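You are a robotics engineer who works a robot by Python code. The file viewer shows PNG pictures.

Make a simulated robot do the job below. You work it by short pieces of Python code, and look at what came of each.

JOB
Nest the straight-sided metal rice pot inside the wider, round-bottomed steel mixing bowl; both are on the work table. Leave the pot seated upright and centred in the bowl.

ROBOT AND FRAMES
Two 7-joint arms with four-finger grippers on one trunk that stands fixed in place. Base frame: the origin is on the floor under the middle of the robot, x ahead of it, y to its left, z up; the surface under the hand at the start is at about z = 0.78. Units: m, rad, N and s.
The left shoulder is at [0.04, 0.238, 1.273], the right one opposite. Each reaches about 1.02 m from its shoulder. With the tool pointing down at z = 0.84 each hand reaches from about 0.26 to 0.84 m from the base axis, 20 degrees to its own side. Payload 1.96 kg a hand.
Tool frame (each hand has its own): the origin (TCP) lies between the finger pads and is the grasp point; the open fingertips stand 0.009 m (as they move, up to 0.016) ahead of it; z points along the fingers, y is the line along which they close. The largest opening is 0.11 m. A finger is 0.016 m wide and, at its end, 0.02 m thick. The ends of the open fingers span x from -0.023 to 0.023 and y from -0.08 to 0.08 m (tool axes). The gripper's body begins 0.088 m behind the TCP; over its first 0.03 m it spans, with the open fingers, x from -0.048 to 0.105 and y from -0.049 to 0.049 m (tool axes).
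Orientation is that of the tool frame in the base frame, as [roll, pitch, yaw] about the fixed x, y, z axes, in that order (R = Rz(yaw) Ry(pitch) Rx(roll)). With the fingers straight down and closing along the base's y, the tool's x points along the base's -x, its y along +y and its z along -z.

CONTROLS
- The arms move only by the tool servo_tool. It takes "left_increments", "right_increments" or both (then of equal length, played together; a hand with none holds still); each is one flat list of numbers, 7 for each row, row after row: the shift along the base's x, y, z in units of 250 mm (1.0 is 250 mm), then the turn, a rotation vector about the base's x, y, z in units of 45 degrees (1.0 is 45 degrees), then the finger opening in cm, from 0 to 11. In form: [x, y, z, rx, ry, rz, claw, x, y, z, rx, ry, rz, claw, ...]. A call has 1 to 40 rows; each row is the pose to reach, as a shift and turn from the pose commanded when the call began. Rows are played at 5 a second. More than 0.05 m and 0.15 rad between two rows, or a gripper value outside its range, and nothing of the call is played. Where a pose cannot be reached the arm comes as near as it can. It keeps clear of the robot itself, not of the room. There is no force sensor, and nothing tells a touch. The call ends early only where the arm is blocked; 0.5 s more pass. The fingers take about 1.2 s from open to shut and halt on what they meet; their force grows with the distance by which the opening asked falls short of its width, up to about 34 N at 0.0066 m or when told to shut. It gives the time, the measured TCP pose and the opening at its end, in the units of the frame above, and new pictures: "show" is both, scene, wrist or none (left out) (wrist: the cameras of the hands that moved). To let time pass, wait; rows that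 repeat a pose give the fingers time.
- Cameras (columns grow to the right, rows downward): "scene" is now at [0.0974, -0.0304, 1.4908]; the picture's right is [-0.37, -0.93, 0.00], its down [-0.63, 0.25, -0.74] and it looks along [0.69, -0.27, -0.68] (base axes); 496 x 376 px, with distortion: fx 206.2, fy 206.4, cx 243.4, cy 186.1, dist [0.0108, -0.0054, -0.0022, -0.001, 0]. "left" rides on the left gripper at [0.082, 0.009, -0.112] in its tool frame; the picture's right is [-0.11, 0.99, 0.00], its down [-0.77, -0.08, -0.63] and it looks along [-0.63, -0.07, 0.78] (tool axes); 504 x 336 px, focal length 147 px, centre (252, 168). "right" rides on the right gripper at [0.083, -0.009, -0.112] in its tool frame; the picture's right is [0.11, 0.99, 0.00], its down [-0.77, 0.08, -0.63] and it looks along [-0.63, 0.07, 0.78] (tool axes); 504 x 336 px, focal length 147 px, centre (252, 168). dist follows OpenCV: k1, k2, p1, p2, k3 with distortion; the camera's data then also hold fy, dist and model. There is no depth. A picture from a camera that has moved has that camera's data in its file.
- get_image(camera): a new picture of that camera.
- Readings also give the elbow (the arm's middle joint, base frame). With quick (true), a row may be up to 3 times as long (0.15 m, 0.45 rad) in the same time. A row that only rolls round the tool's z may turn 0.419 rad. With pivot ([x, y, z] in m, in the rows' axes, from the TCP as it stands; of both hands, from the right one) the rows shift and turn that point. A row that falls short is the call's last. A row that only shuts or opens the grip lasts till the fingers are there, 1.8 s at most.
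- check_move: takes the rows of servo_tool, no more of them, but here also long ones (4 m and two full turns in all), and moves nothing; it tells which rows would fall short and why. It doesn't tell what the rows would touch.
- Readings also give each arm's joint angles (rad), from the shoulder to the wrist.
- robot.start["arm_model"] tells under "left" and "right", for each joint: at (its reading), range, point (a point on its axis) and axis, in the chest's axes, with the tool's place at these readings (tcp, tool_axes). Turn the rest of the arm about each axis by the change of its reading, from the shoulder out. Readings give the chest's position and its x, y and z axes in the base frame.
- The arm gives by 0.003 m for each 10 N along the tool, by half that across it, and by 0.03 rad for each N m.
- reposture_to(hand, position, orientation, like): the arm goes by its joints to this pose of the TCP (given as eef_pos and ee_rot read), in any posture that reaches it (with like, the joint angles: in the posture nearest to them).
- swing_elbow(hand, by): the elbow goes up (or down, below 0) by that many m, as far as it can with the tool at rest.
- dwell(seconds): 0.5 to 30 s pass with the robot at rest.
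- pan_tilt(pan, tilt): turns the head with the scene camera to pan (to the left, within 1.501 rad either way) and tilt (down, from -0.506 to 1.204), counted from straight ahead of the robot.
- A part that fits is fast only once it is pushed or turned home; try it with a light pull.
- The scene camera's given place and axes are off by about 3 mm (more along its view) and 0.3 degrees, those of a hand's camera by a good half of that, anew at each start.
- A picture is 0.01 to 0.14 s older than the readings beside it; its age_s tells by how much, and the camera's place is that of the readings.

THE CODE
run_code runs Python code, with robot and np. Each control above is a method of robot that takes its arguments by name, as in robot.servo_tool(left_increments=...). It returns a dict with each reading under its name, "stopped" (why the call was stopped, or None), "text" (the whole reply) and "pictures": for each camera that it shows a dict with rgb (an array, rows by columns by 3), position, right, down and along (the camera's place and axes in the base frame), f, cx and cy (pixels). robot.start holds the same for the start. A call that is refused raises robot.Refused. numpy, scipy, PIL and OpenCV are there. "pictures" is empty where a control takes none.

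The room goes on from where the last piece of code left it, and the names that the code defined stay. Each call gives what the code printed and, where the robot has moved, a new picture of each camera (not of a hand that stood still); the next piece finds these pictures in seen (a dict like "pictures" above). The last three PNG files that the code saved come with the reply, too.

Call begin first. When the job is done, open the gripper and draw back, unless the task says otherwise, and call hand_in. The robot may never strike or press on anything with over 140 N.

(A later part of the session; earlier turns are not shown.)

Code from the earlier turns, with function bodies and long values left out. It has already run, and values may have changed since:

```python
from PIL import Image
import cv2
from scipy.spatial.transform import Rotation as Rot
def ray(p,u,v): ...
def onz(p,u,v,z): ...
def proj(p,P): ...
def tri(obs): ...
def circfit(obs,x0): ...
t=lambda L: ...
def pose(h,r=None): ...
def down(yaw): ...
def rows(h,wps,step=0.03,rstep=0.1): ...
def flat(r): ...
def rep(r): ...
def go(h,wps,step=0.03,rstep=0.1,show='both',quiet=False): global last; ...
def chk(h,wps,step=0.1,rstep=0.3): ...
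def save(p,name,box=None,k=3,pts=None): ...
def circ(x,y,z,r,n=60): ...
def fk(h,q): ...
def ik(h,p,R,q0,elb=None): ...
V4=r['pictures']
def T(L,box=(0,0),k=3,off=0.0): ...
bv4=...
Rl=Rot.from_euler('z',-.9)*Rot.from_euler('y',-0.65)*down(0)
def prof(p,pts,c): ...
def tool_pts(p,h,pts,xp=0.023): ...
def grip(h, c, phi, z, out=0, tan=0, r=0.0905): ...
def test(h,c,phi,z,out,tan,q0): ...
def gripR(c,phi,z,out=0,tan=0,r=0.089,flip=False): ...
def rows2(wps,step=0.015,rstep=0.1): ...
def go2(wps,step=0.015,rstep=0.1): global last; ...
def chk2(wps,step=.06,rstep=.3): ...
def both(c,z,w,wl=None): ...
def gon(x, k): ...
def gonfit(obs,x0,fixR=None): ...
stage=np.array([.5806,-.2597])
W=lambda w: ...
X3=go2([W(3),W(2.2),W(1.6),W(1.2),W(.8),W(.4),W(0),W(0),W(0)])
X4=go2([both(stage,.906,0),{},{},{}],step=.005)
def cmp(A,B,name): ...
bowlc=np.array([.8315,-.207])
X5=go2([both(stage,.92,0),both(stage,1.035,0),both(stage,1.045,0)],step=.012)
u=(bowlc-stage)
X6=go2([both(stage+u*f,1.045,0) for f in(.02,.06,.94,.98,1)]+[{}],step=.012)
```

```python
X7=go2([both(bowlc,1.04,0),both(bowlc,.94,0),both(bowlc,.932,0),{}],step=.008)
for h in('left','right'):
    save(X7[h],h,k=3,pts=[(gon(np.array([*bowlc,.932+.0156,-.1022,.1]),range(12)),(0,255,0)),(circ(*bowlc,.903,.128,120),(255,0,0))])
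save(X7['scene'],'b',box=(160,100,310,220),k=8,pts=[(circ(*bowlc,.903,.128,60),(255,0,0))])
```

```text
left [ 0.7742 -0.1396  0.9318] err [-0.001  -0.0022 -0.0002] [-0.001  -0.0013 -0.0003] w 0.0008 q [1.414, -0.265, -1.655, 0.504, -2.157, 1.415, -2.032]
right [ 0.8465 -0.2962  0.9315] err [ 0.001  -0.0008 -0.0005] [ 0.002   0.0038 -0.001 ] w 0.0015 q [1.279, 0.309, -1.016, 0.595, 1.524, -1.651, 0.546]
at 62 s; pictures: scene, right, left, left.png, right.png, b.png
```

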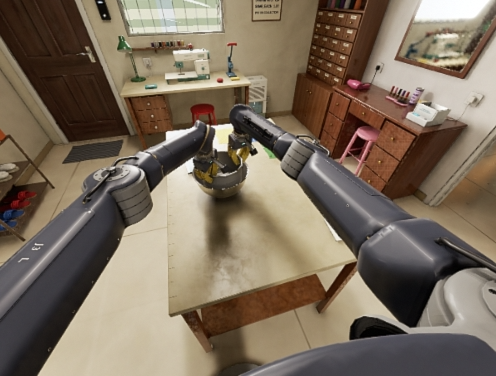

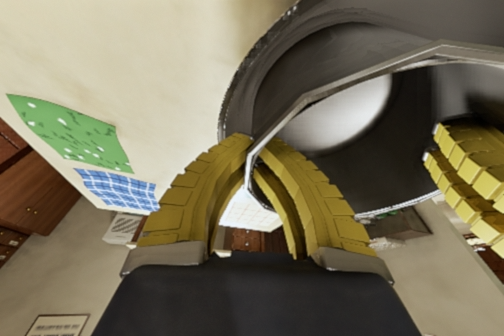

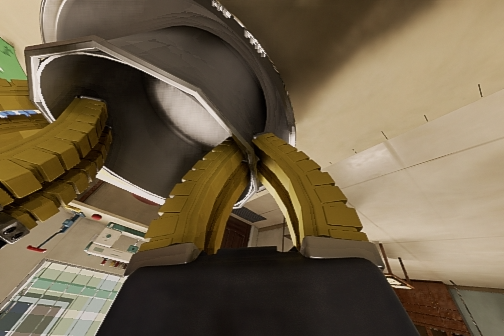

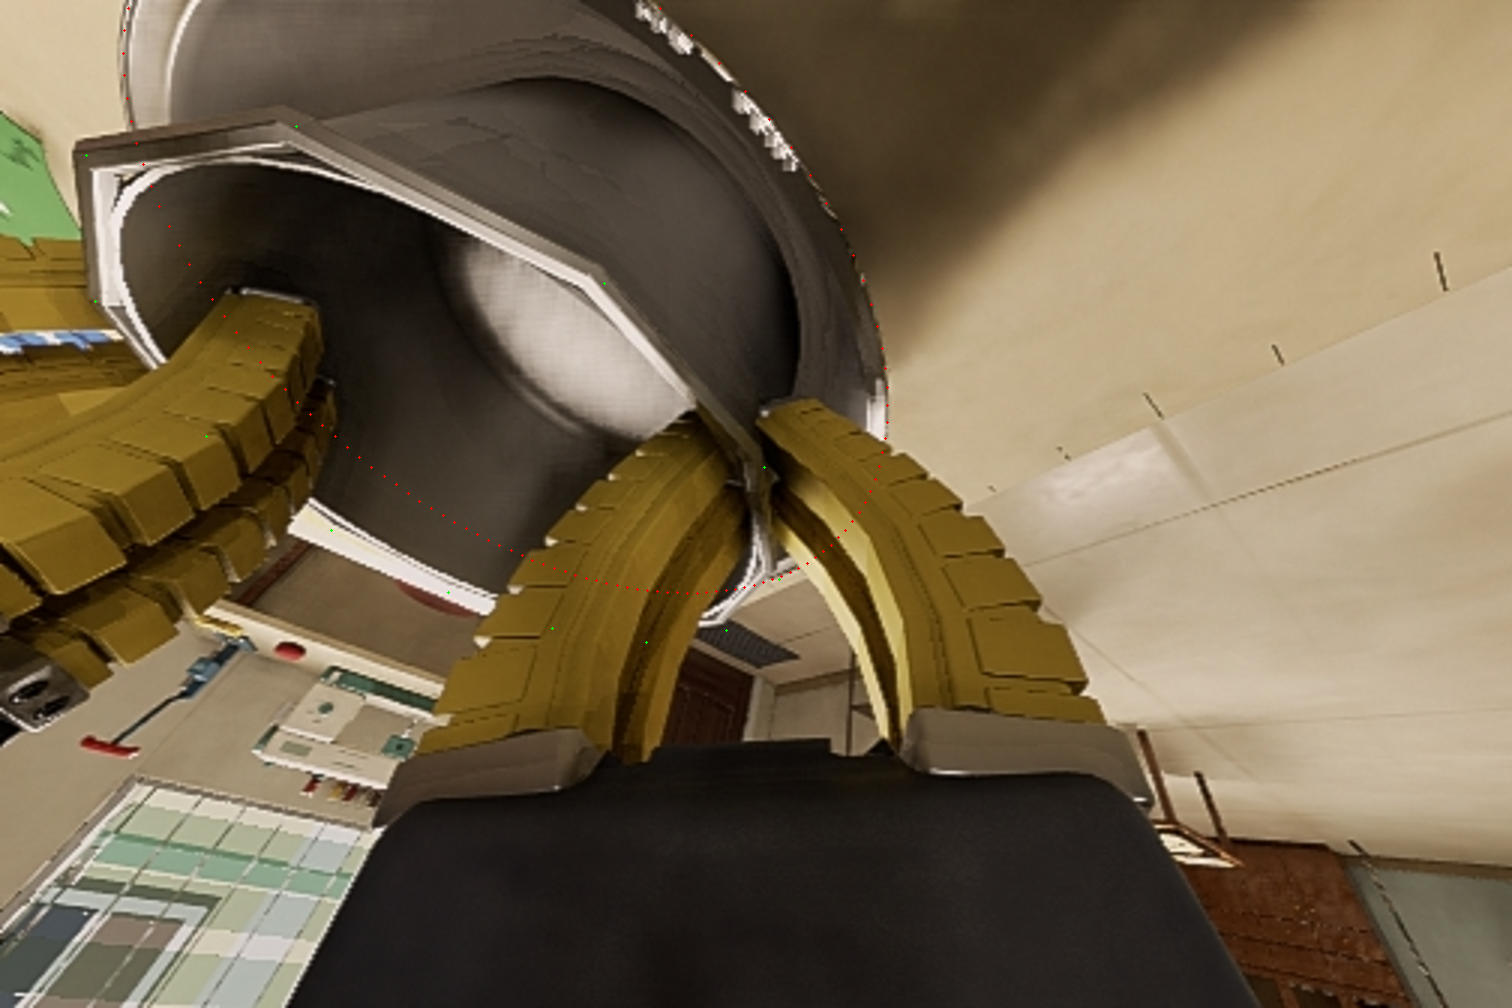

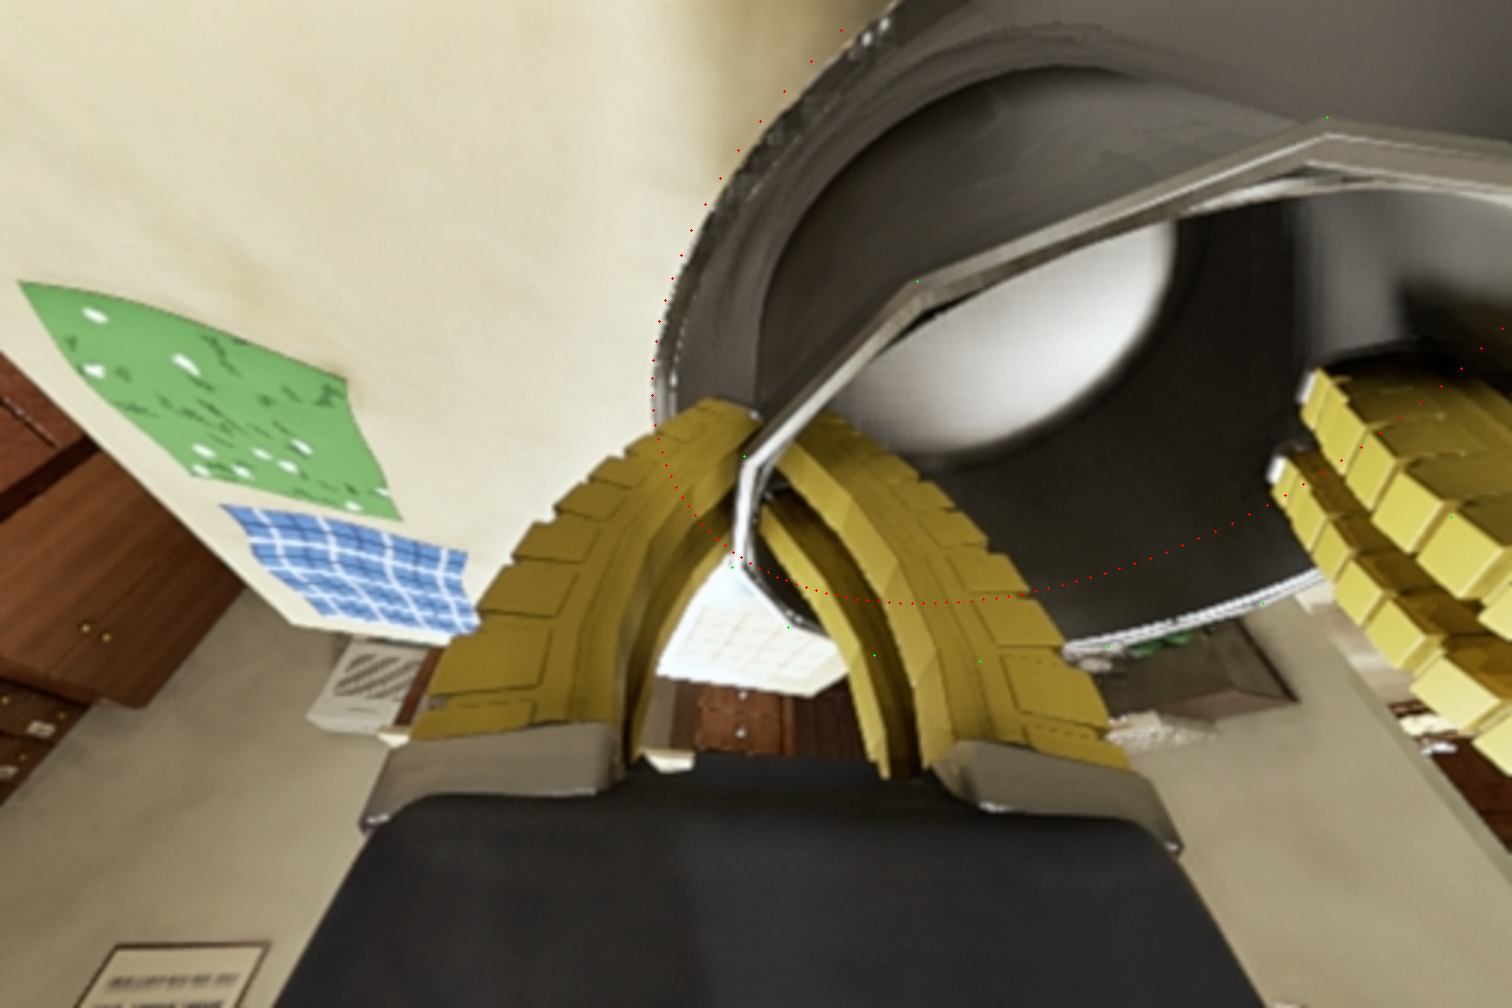

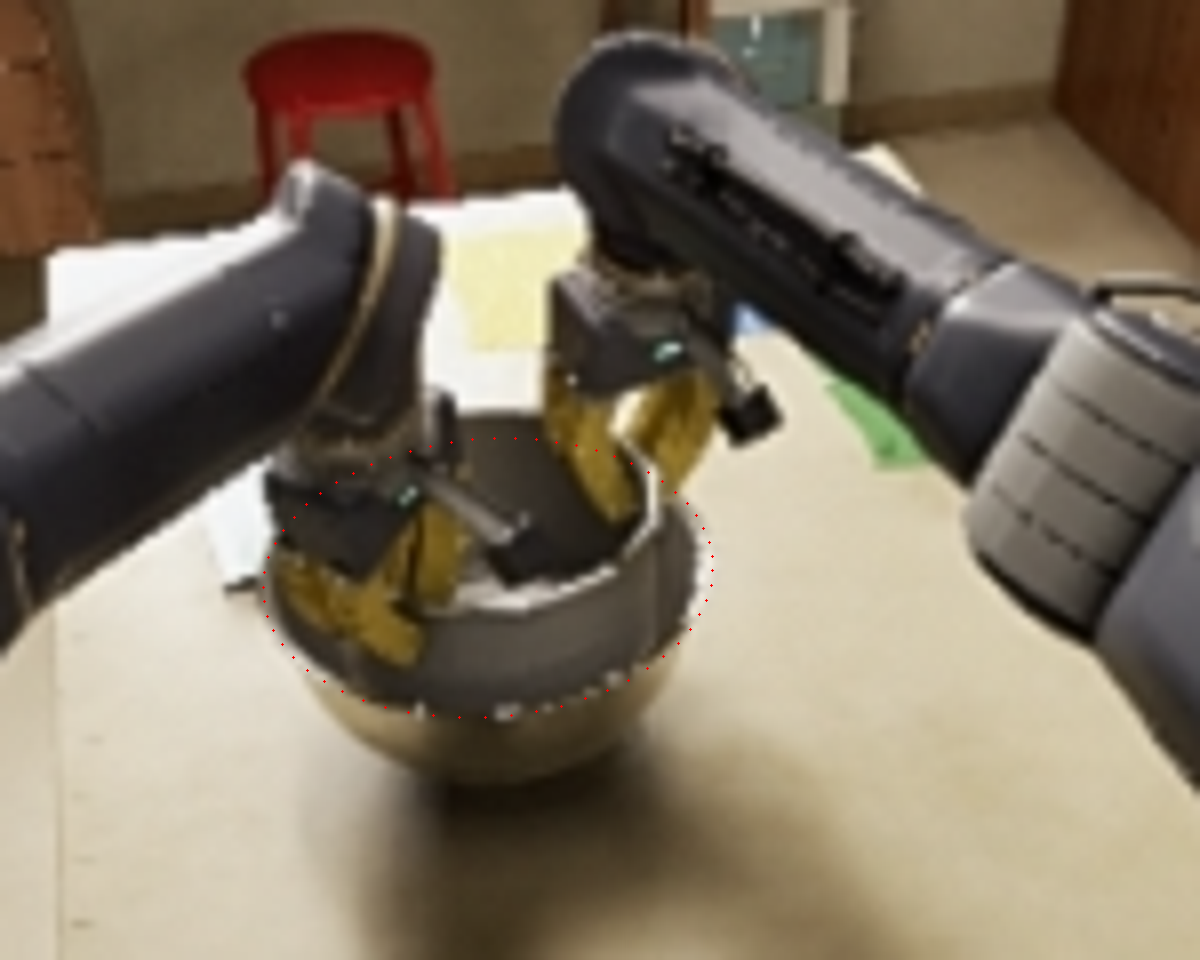

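```python
lv=T([(283,106),(75,145),(90,300),(600,270),(777,570),(722,625)],off=.5)
rv=T([(1325,118),(910,283),(743,462),(733,565),(790,627)],off=.5)
x0=[*bowlc,.9476,-.1,.1]
print(gonfit([(X7['left'],lv),(X7['right'],rv)],x0,.1))
print(gonfit([(X7['left'],lv),(X7['right'],rv)],x0+[0,0],.1))
lb=T([(126,5),(119,50),(129,125),(655,3),(735,85),(800,160),(850,245),(878,320),(889,390),(885,440)],off=.5)
rb=T([(895,2),(830,58),(762,132),(715,205),(678,272),(657,345),(651,410)],off=.5)
lb6=T([(440,3),(418,50),(410,95),(765,5),(825,70),(870,160),(889,260),(878,340),(838,410)],off=.5)
rb6=T([(808,3),(745,85),(705,170),(689,260),(698,335),(728,397),(1250,3),(1263,55),(1260,105)],off=.5)
print(circfit([(X7['left'],lb),(X7['right'],rb)],[*bowlc,.903,.128]))
print(circfit([(X7['left'],lb),(X7['right'],rb),(X6['left'],lb6),(X6['right'],rb6)],[*bowlc,.903,.128]))
print(circfit([(X7['left'],lb),(X7['right'],rb),(X6['left'],lb6),(X6['right'],rb6),(V4['right'],[(u-.5,v-.5) for u,v in bv4])],[*bowlc,.903,.128]))
```

```text
(array([ 0.8305, -0.2079,  0.9477, -0.091 ,  0.1   ]), np.float64(1.38), [[7, 8, 9, 6, 4, 3], [7, 8, 9, 10, 11]])
(array([ 0.8306, -0.2079,  0.9469, -0.0923,  0.1   , -0.0117,  0.0041]), np.float64(1.28), [[7, 8, 9, 6, 4, 3], [7, 8, 9, 10, 11]])
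(array([ 0.8325, -0.2057,  0.9049,  0.1286]), np.float64(0.0006053161702985477))
(array([ 0.8331, -0.2064,  0.9043,  0.1288]), np.float64(0.0007970978715847692))
(array([ 0.8329, -0.2073,  0.9029,  0.129 ]), np.float64(0.001454598325018968))
at 62 s; pictures: none, as the robot has not moved
```

```python
tc=bowlc+[.002,.0015]
S={}
for z in(.926,.922,.919,.916,.913):
    print(z);S[z]=go2([both(tc,z,0),{}],step=.003)
    e=[pose(h)[0][2]-z for h in('left','right')]
    if np.mean(e)>.0015: print('touch');break
zs=list(S);cmp(S[zs[-2]],S[zs[-1]],'a')
```

```text
0.926
left [ 0.7753 -0.136   0.9235] err [-0.0019 -0.0001 -0.0025] [-0.001  -0.0013 -0.0003] w 0.0008 q [1.405, -0.267, -1.655, 0.492, -2.155, 1.405, -2.037]
right [ 0.8463 -0.2939  0.926 ] err [-0.0012 -0.      0.    ] [0.001  0.0036 0.0008] w 0.0015 q [1.278, 0.297, -1.016, 0.572, 1.513, -1.635, 0.531]
0.922
left [ 0.776  -0.1358  0.9208] err [-0.0012  0.0001 -0.0012] [ 0.0005 -0.      0.0001] w 0.0008 q [1.398, -0.272, -1.656, 0.48, -2.154, 1.398, -2.04]
right [ 0.847  -0.2944  0.9223] err [-0.0005 -0.0005  0.0003] [0.001  0.0036 0.0008] w 0.0015 q [1.274, 0.291, -1.016, 0.562, 1.508, -1.623, 0.52]
0.919
left [ 0.7748 -0.1352  0.9195] err [-0.0024  0.0007  0.0005] [ 0.0018 -0.003   0.0009] w 0.0008 q [1.396, -0.267, -1.658, 0.49, -2.157, 1.395, -2.03]
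right [ 0.8479 -0.2934  0.9182] err [ 0.0004  0.0005 -0.0008] [0.0008 0.0046 0.0008] w 0.002 q [1.274, 0.286, -1.016, 0.548, 1.504, -1.614, 0.508]
0.916
left [ 0.7753 -0.1368  0.9165] err [-0.0019 -0.0009  0.0005] [-0.0011 -0.0041  0.0014] w 0.0018 q [1.395, -0.269, -1.658, 0.487, -2.157, 1.391, -2.03]
right [ 0.8472 -0.293   0.9171] err [-0.0003  0.0009  0.0011] [0.0008 0.0046 0.0028] w 0.002 q [1.274, 0.284, -1.016, 0.543, 1.503, -1.611, 0.503]
0.913
left [ 0.7754 -0.1372  0.916 ] err [-0.0018 -0.0013  0.003 ] [-0.0006 -0.0063  0.0013] w 0.0028 q [1.393, -0.271, -1.658, 0.483, -2.157, 1.388, -2.032]
right [ 0.848  -0.2928  0.9157] err [0.0005 0.0011 0.0027] [-0.0006  0.0003  0.0044] w 0.003 q [1.274, 0.281, -1.016, 0.538, 1.499, -1.604, 0.496]
touch
at 66 s; pictures: scene, right, left, a.png
```

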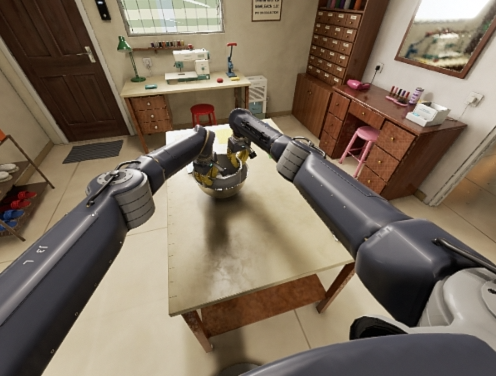

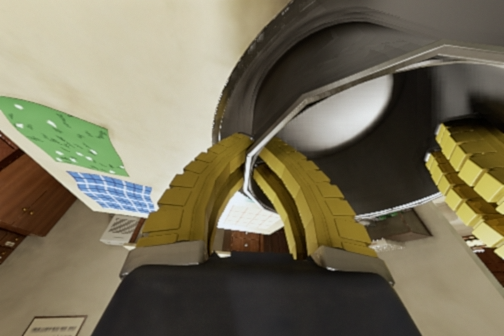

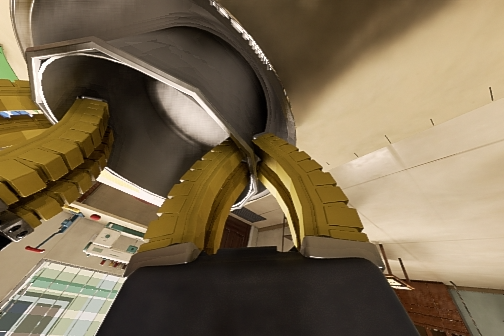

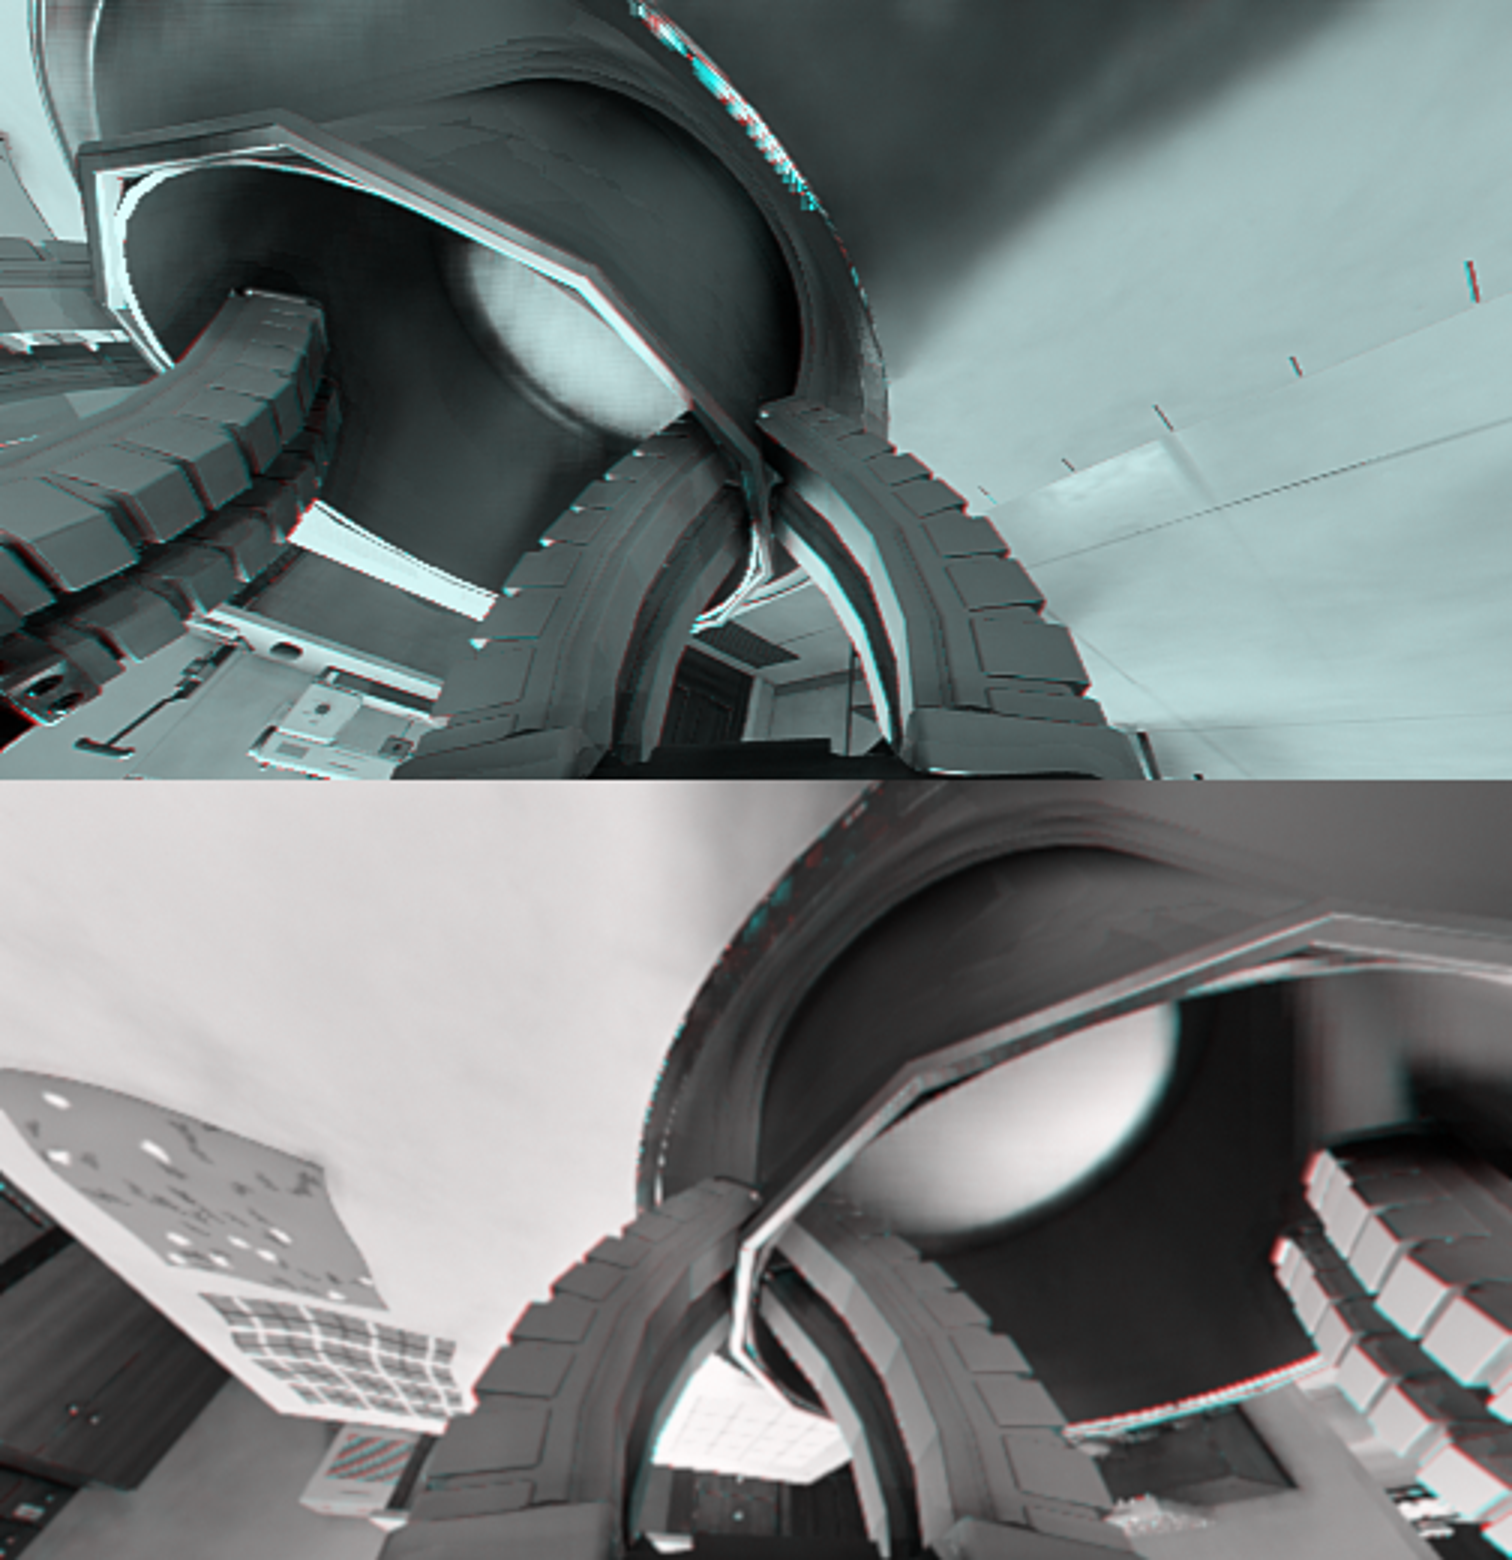

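```python
Y0=go2([both(tc,.917,0),{}],step=.003)
Y1=go2([W(.5),W(.9),W(1.3),W(1.7),W(1.7),W(1.7),W(1.7)])
cmp(Y0,Y1,'a')
```

```text
left [ 0.775  -0.137   0.9167] err [-0.0022 -0.0011 -0.0003] [-0.0011 -0.0041  0.0014] w 0.0011 q [1.395, -0.267, -1.658, 0.49, -2.157, 1.391, -2.028]
right [ 0.8479 -0.2926  0.9162] err [ 0.0004  0.0013 -0.0008] [0.0015 0.0007 0.0048] w 0.002 q [1.272, 0.284, -1.014, 0.543, 1.501, -1.609, 0.501]
left [ 0.776  -0.135   0.9176] err [-0.0012  0.0009  0.0006] [ 0.0004 -0.0014 -0.0011] w 0.0187 q [1.393, -0.276, -1.658, 0.466, -2.15, 1.391, -2.049]
right [ 0.8471 -0.2935  0.9157] err [-0.0004  0.0004 -0.0013] [0.0042 0.0021 0.0025] w 0.0187 q [1.269, 0.288, -1.012, 0.55, 1.501, -1.609, 0.504]
at 69 s; pictures: scene, right, left, a.png
```

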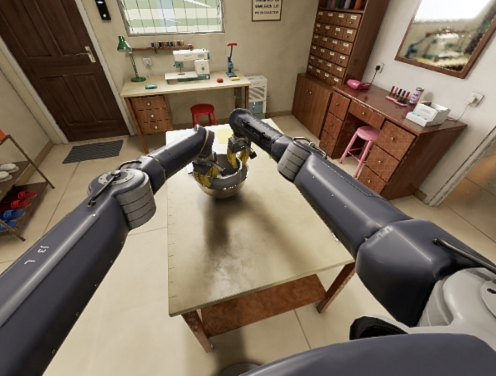

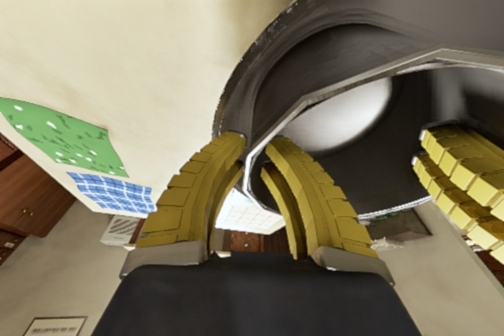

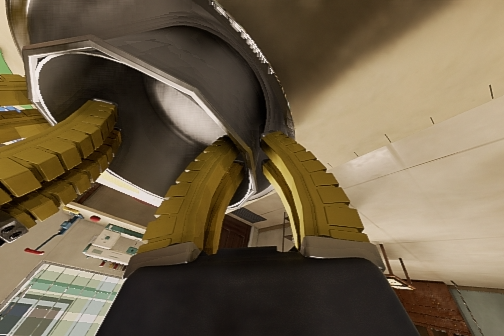

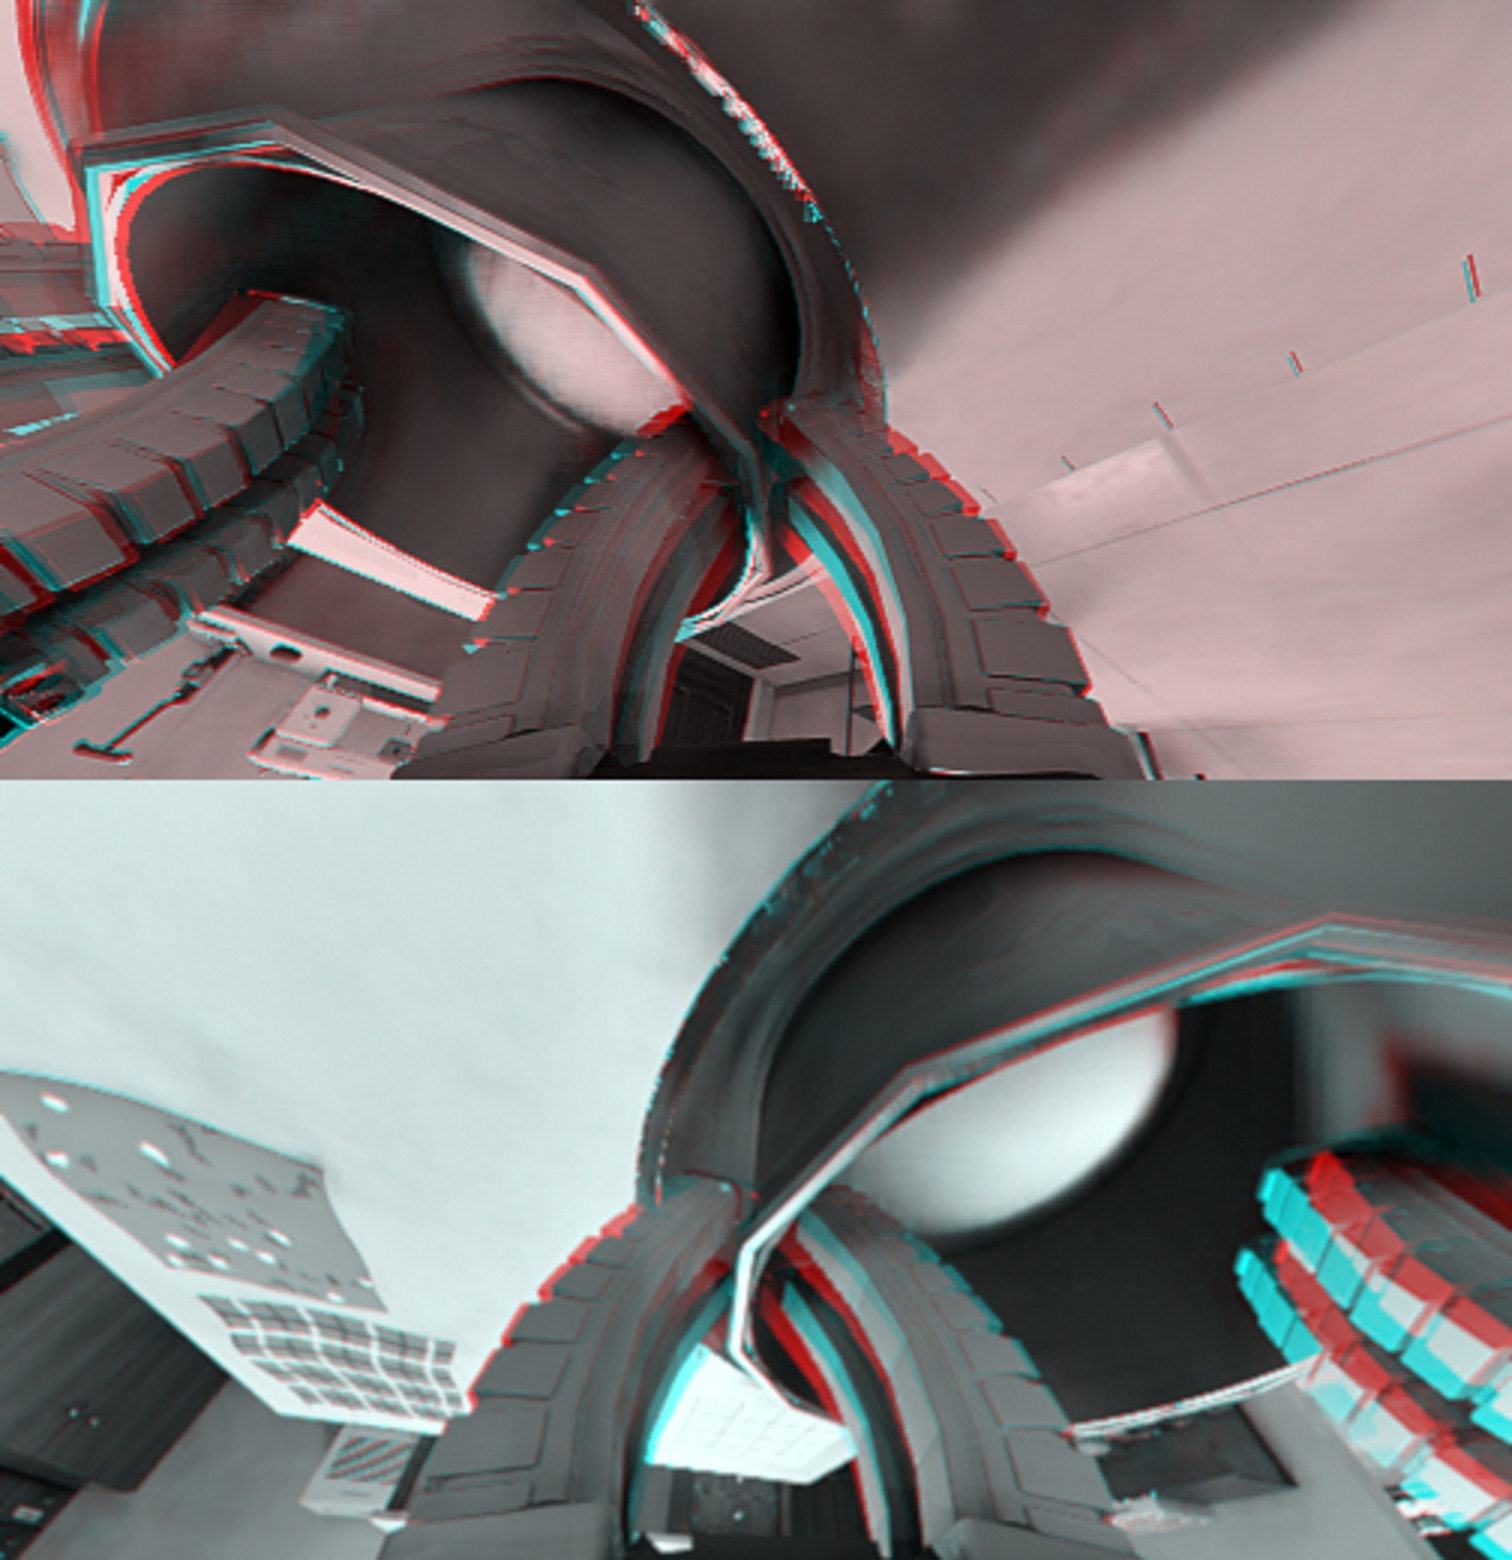

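```python
Y2=go2([both(tc,.921,1.7),W(2.4),{},{},both(tc,.926,2.4),W(3.1),{},{},both(tc,.932,3.1),W(3.6),{},{},both(tc,.96,3.6)],step=.004)
Y3=go2([both(tc,1.03,3.6),{}],step=.015)
for h in('left','right'):
    save(Y3[h],h,k=3,pts=[(gon(np.array([*tc,.933,-.092,.1]),range(12)),(0,255,0)),(circ(.8328,-.2062,.9045,.1288,120),(255,0,0))])
```

```text
left [ 0.7758 -0.1367  0.9606] err [-0.0014 -0.0008  0.0006] [ 0.0017 -0.003  -0.0031] w 0.0371 q [1.445, -0.243, -1.611, 0.555, -2.203, 1.475, -2.039]
right [ 0.8475 -0.2947  0.96  ] err [-0.     -0.0008  0.    ] [0.0023 0.0018 0.0041] w 0.0371 q [1.302, 0.314, -0.993, 0.628, 1.538, -1.716, 0.583]
left [ 0.7767 -0.1358  1.0296] err [-0.0005  0.0001 -0.0004] [ 0.0017 -0.003  -0.0031] w 0.0371 q [1.55, -0.216, -1.616, 0.621, -2.166, 1.569, -2.049]
right [ 0.8474 -0.2922  1.0293] err [-0.0001  0.0017 -0.0007] [0.0023 0.0018 0.0041] w 0.0371 q [1.374, 0.332, -0.965, 0.689, 1.609, -1.871, 0.684]
at 75 s; pictures: scene, right, left, left.png, right.png
```

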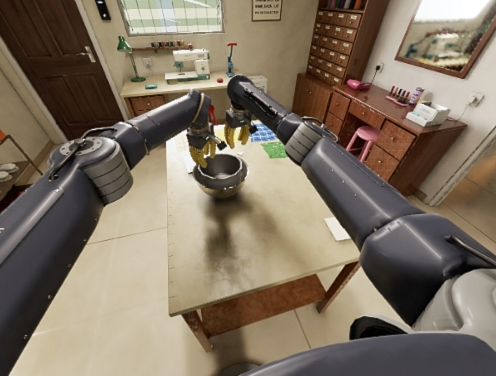

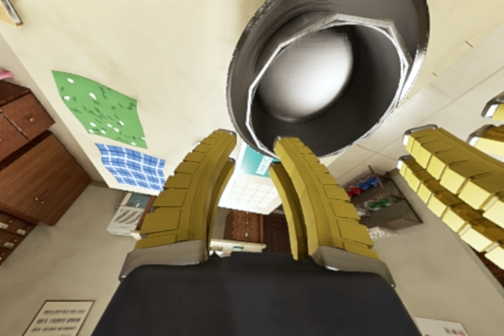

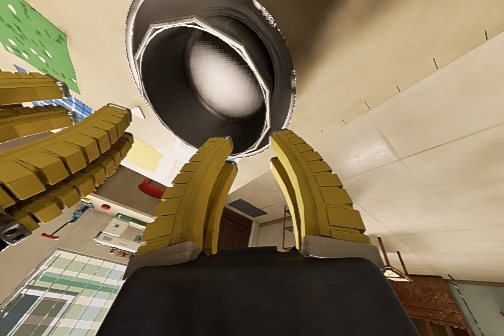

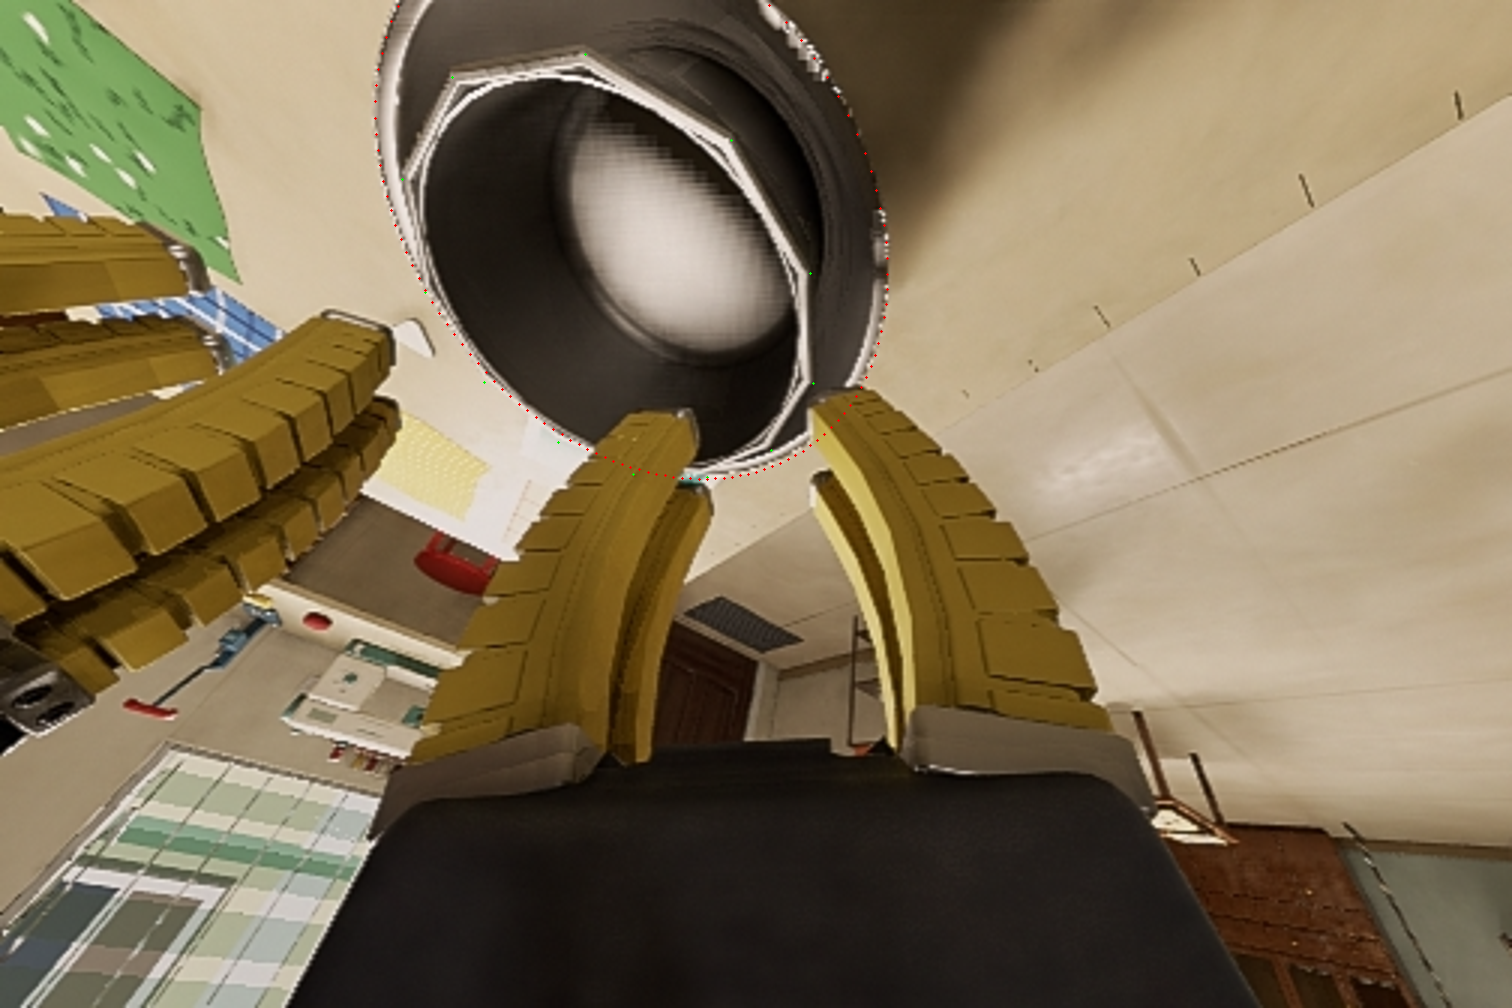

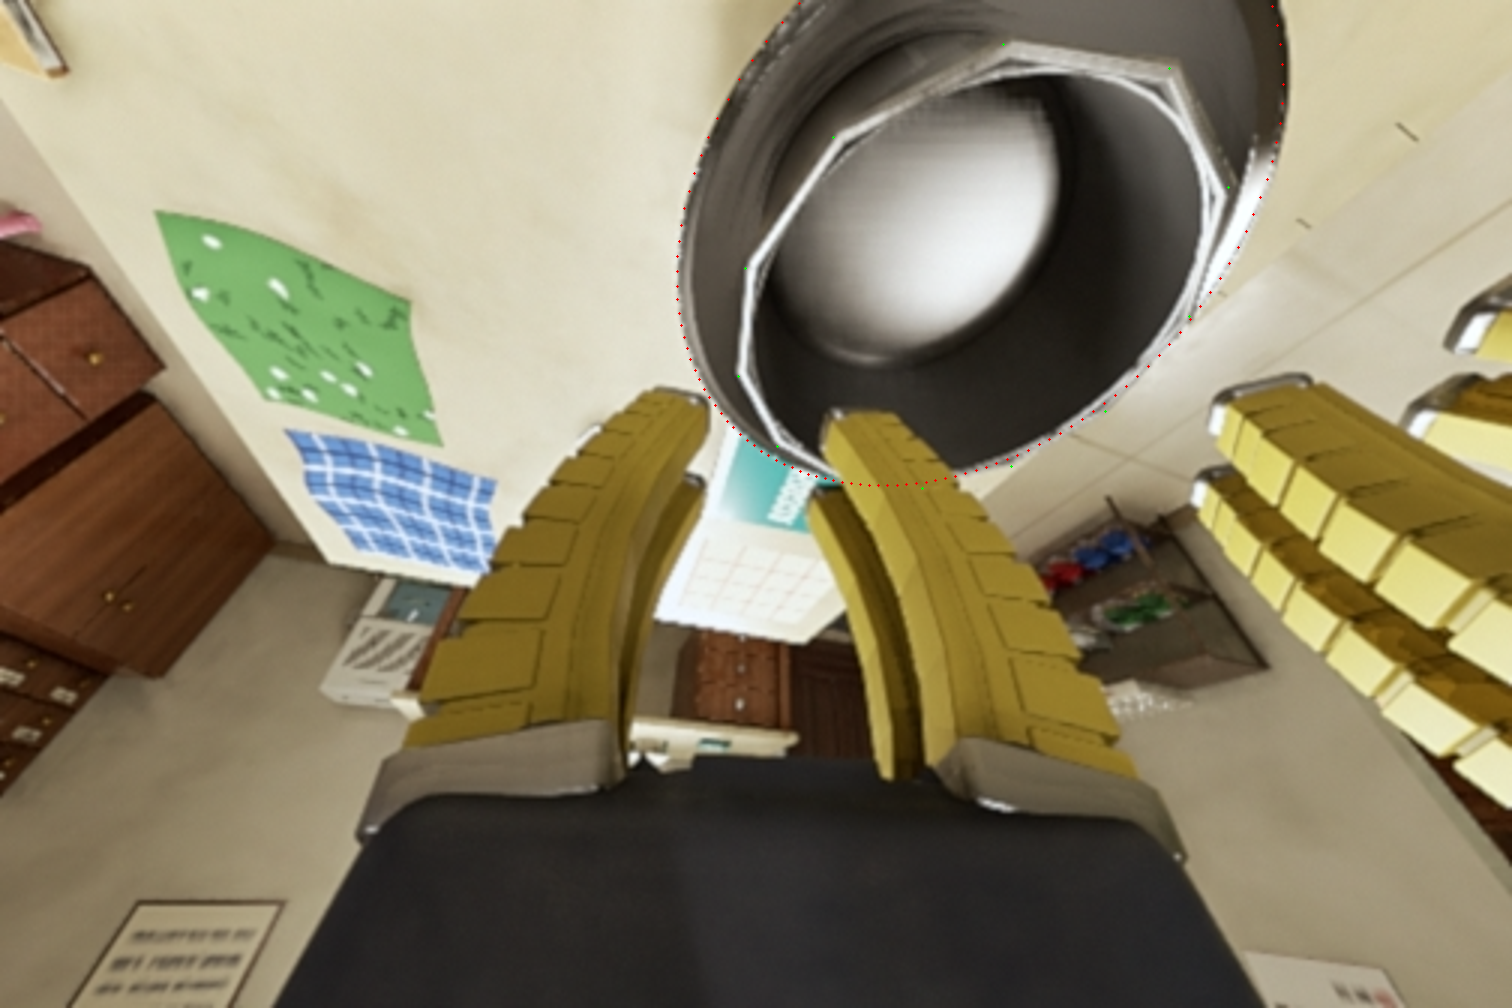

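```python
lv=T([(584,49),(451,73),(403,178),(733,140),(812,270),(813,381),(773,451)],off=.5)
rv=T([(1007,40),(1176,63),(1235,185),(838,133),(747,267),(737,374),(775,447),(1192,318)],off=.5)
x,e,_=gonfit([(Y3['left'],lv),(Y3['right'],rv)],[*tc,.933,-.09,.1,0,0]);print(x,e,'tilt deg',np.degrees(np.hypot(x[5],x[6])))
wp=[{'left':([.72,-.07,1.07],None,8),'right':([.76,-.36,1.08],None,8)},{'left':([.62,.03,1.05],Rl,11),'right':([.58,-.48,1.12],down(0),11)}]
chk2(wp+[{'left':([.68,.02,.88],Rl,11)}])
go2(wp,step=.03)
r=go('left',[([.68,.02,.88],Rl,11)],step=.025);F=r['pictures']
save(F['left'],'a',box=(170,130,330,230),k=8,pts=[(gon(np.array([*tc,.933,-.092,.1]),np.arange(0,12,.25)),(0,255,0))]);Image.open('a.png').rotate(180).save('a.png')
save(F['scene'],'b',box=(175,135,325,235),k=9,pts=[(circ(.831,-.207,.902,.128),(255,0,0))])
```

```text
[ 0.8323 -0.2057  0.9338 -0.0939  0.1     0.0009  0.0037] 0.48 tilt deg 0.2190804457771042
13 every row is in reach
left [0.62   0.0297 1.0495] err [ 0.     -0.0003 -0.0005] [-0.0049 -0.0003  0.0012] w 0.11 q [1.6, 0.6, -1.726, 1.941, -2.213, 1.0, -2.815]
right [ 0.5794 -0.4814  1.119 ] err [-0.0006 -0.0014 -0.001 ] [-0.0046 -0.002  -0.0026] w 0.1101 q [1.45, 1.08, -1.194, 1.613, 2.386, -2.337, 1.382]
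left [0.6792 0.0186 0.8806] err [-0.0008 -0.0014  0.0006] [-0.0059  0.001   0.002 ] w 0.11 elbow [0.4462, 0.4001, 1.2122] q [1.457, 0.445, -1.974, 1.585, -2.201, 0.599, -2.744]
at 82 s; pictures: scene, right, left, a.png, b.png
```

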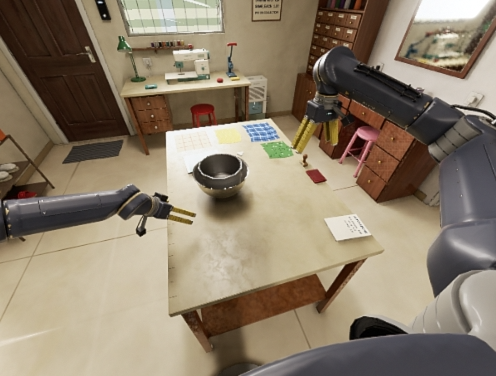

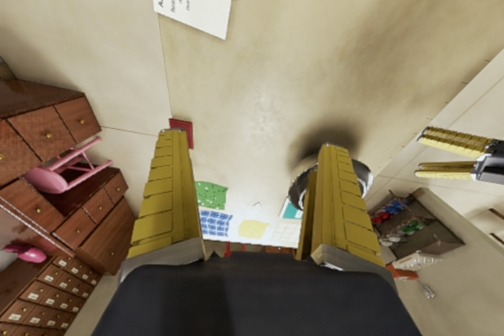

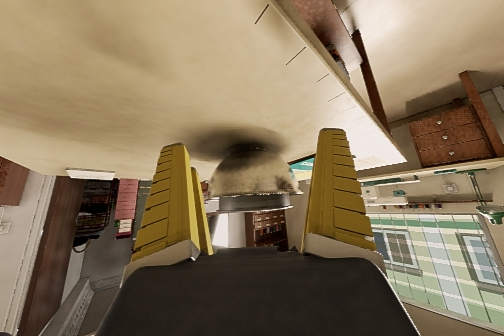

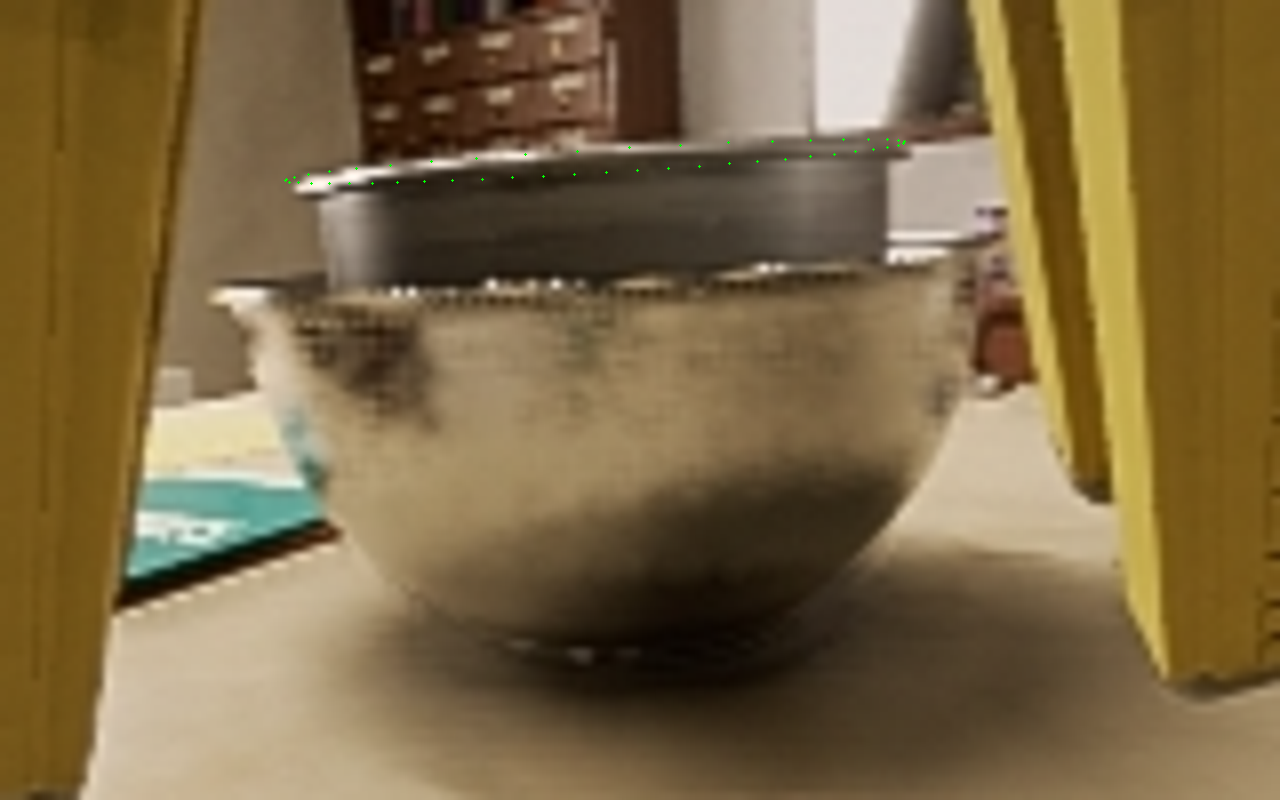

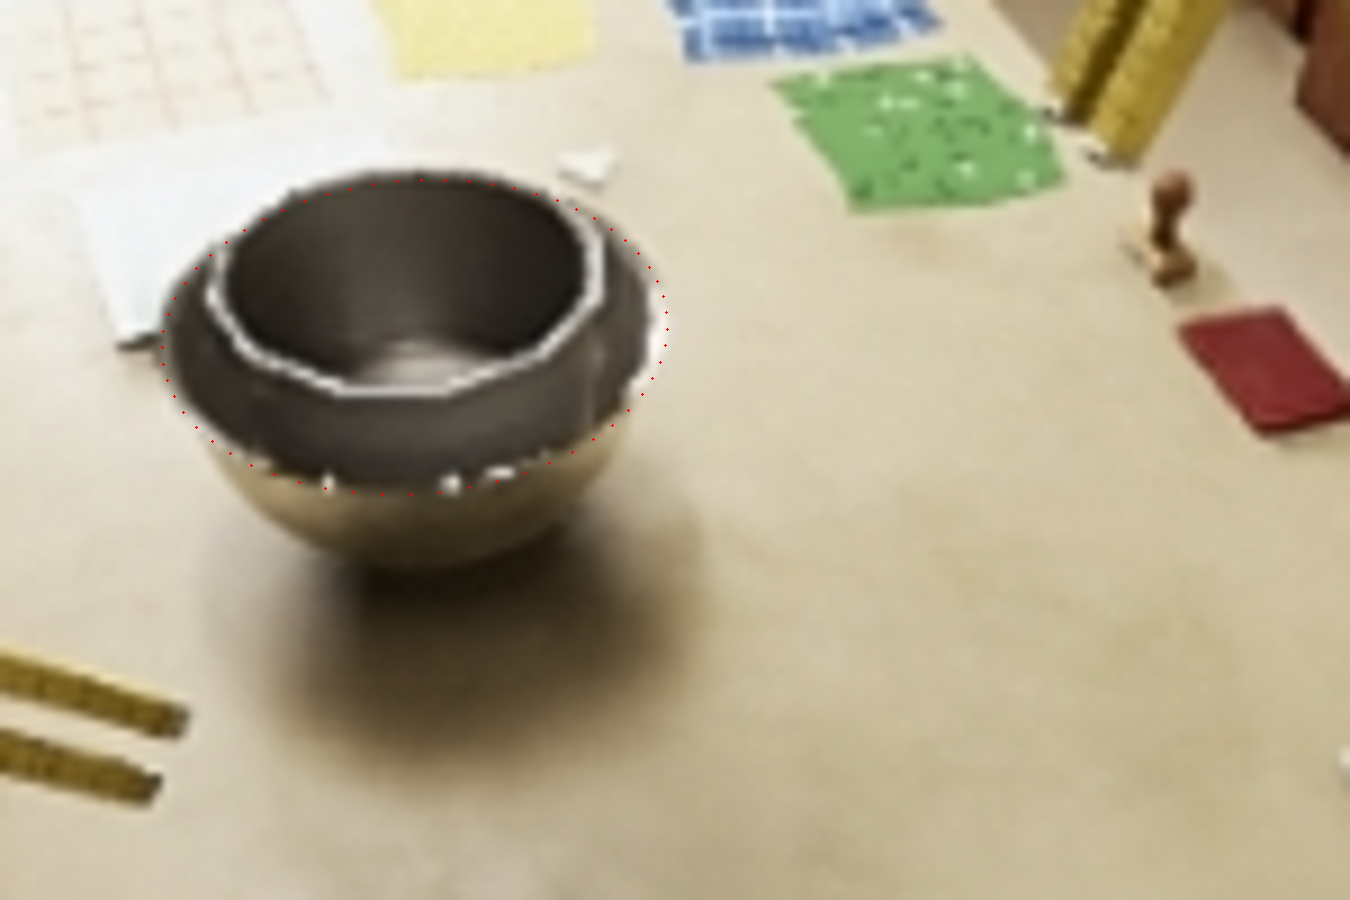

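```python
go('left',[([.62,.06,.98],Rl,11),([.52,.12,1.10],Rot.from_euler('z',-.4)*down(0),11)])
robot.dwell(seconds=4)
E=robot.get_image(camera='scene')['pictures']['scene']
save(E,'b',box=(175,135,325,235),k=9,pts=[(circ(.831,-.207,.902,.128),(255,0,0)),(gon(np.array([*tc,.933,-.092,.1]),range(12)),(0,255,0))])
```

```text
left [0.5191 0.1177 1.1012] err [-0.0009 -0.0023  0.0012] [-0.0017 -0.0025 -0.0046] w 0.11 elbow [0.4079, 0.4299, 1.4315] q [2.014, 0.513, -2.007, 1.972, -1.71, 1.47, -2.641]
at 89 s; pictures: scene, left, b.png
```

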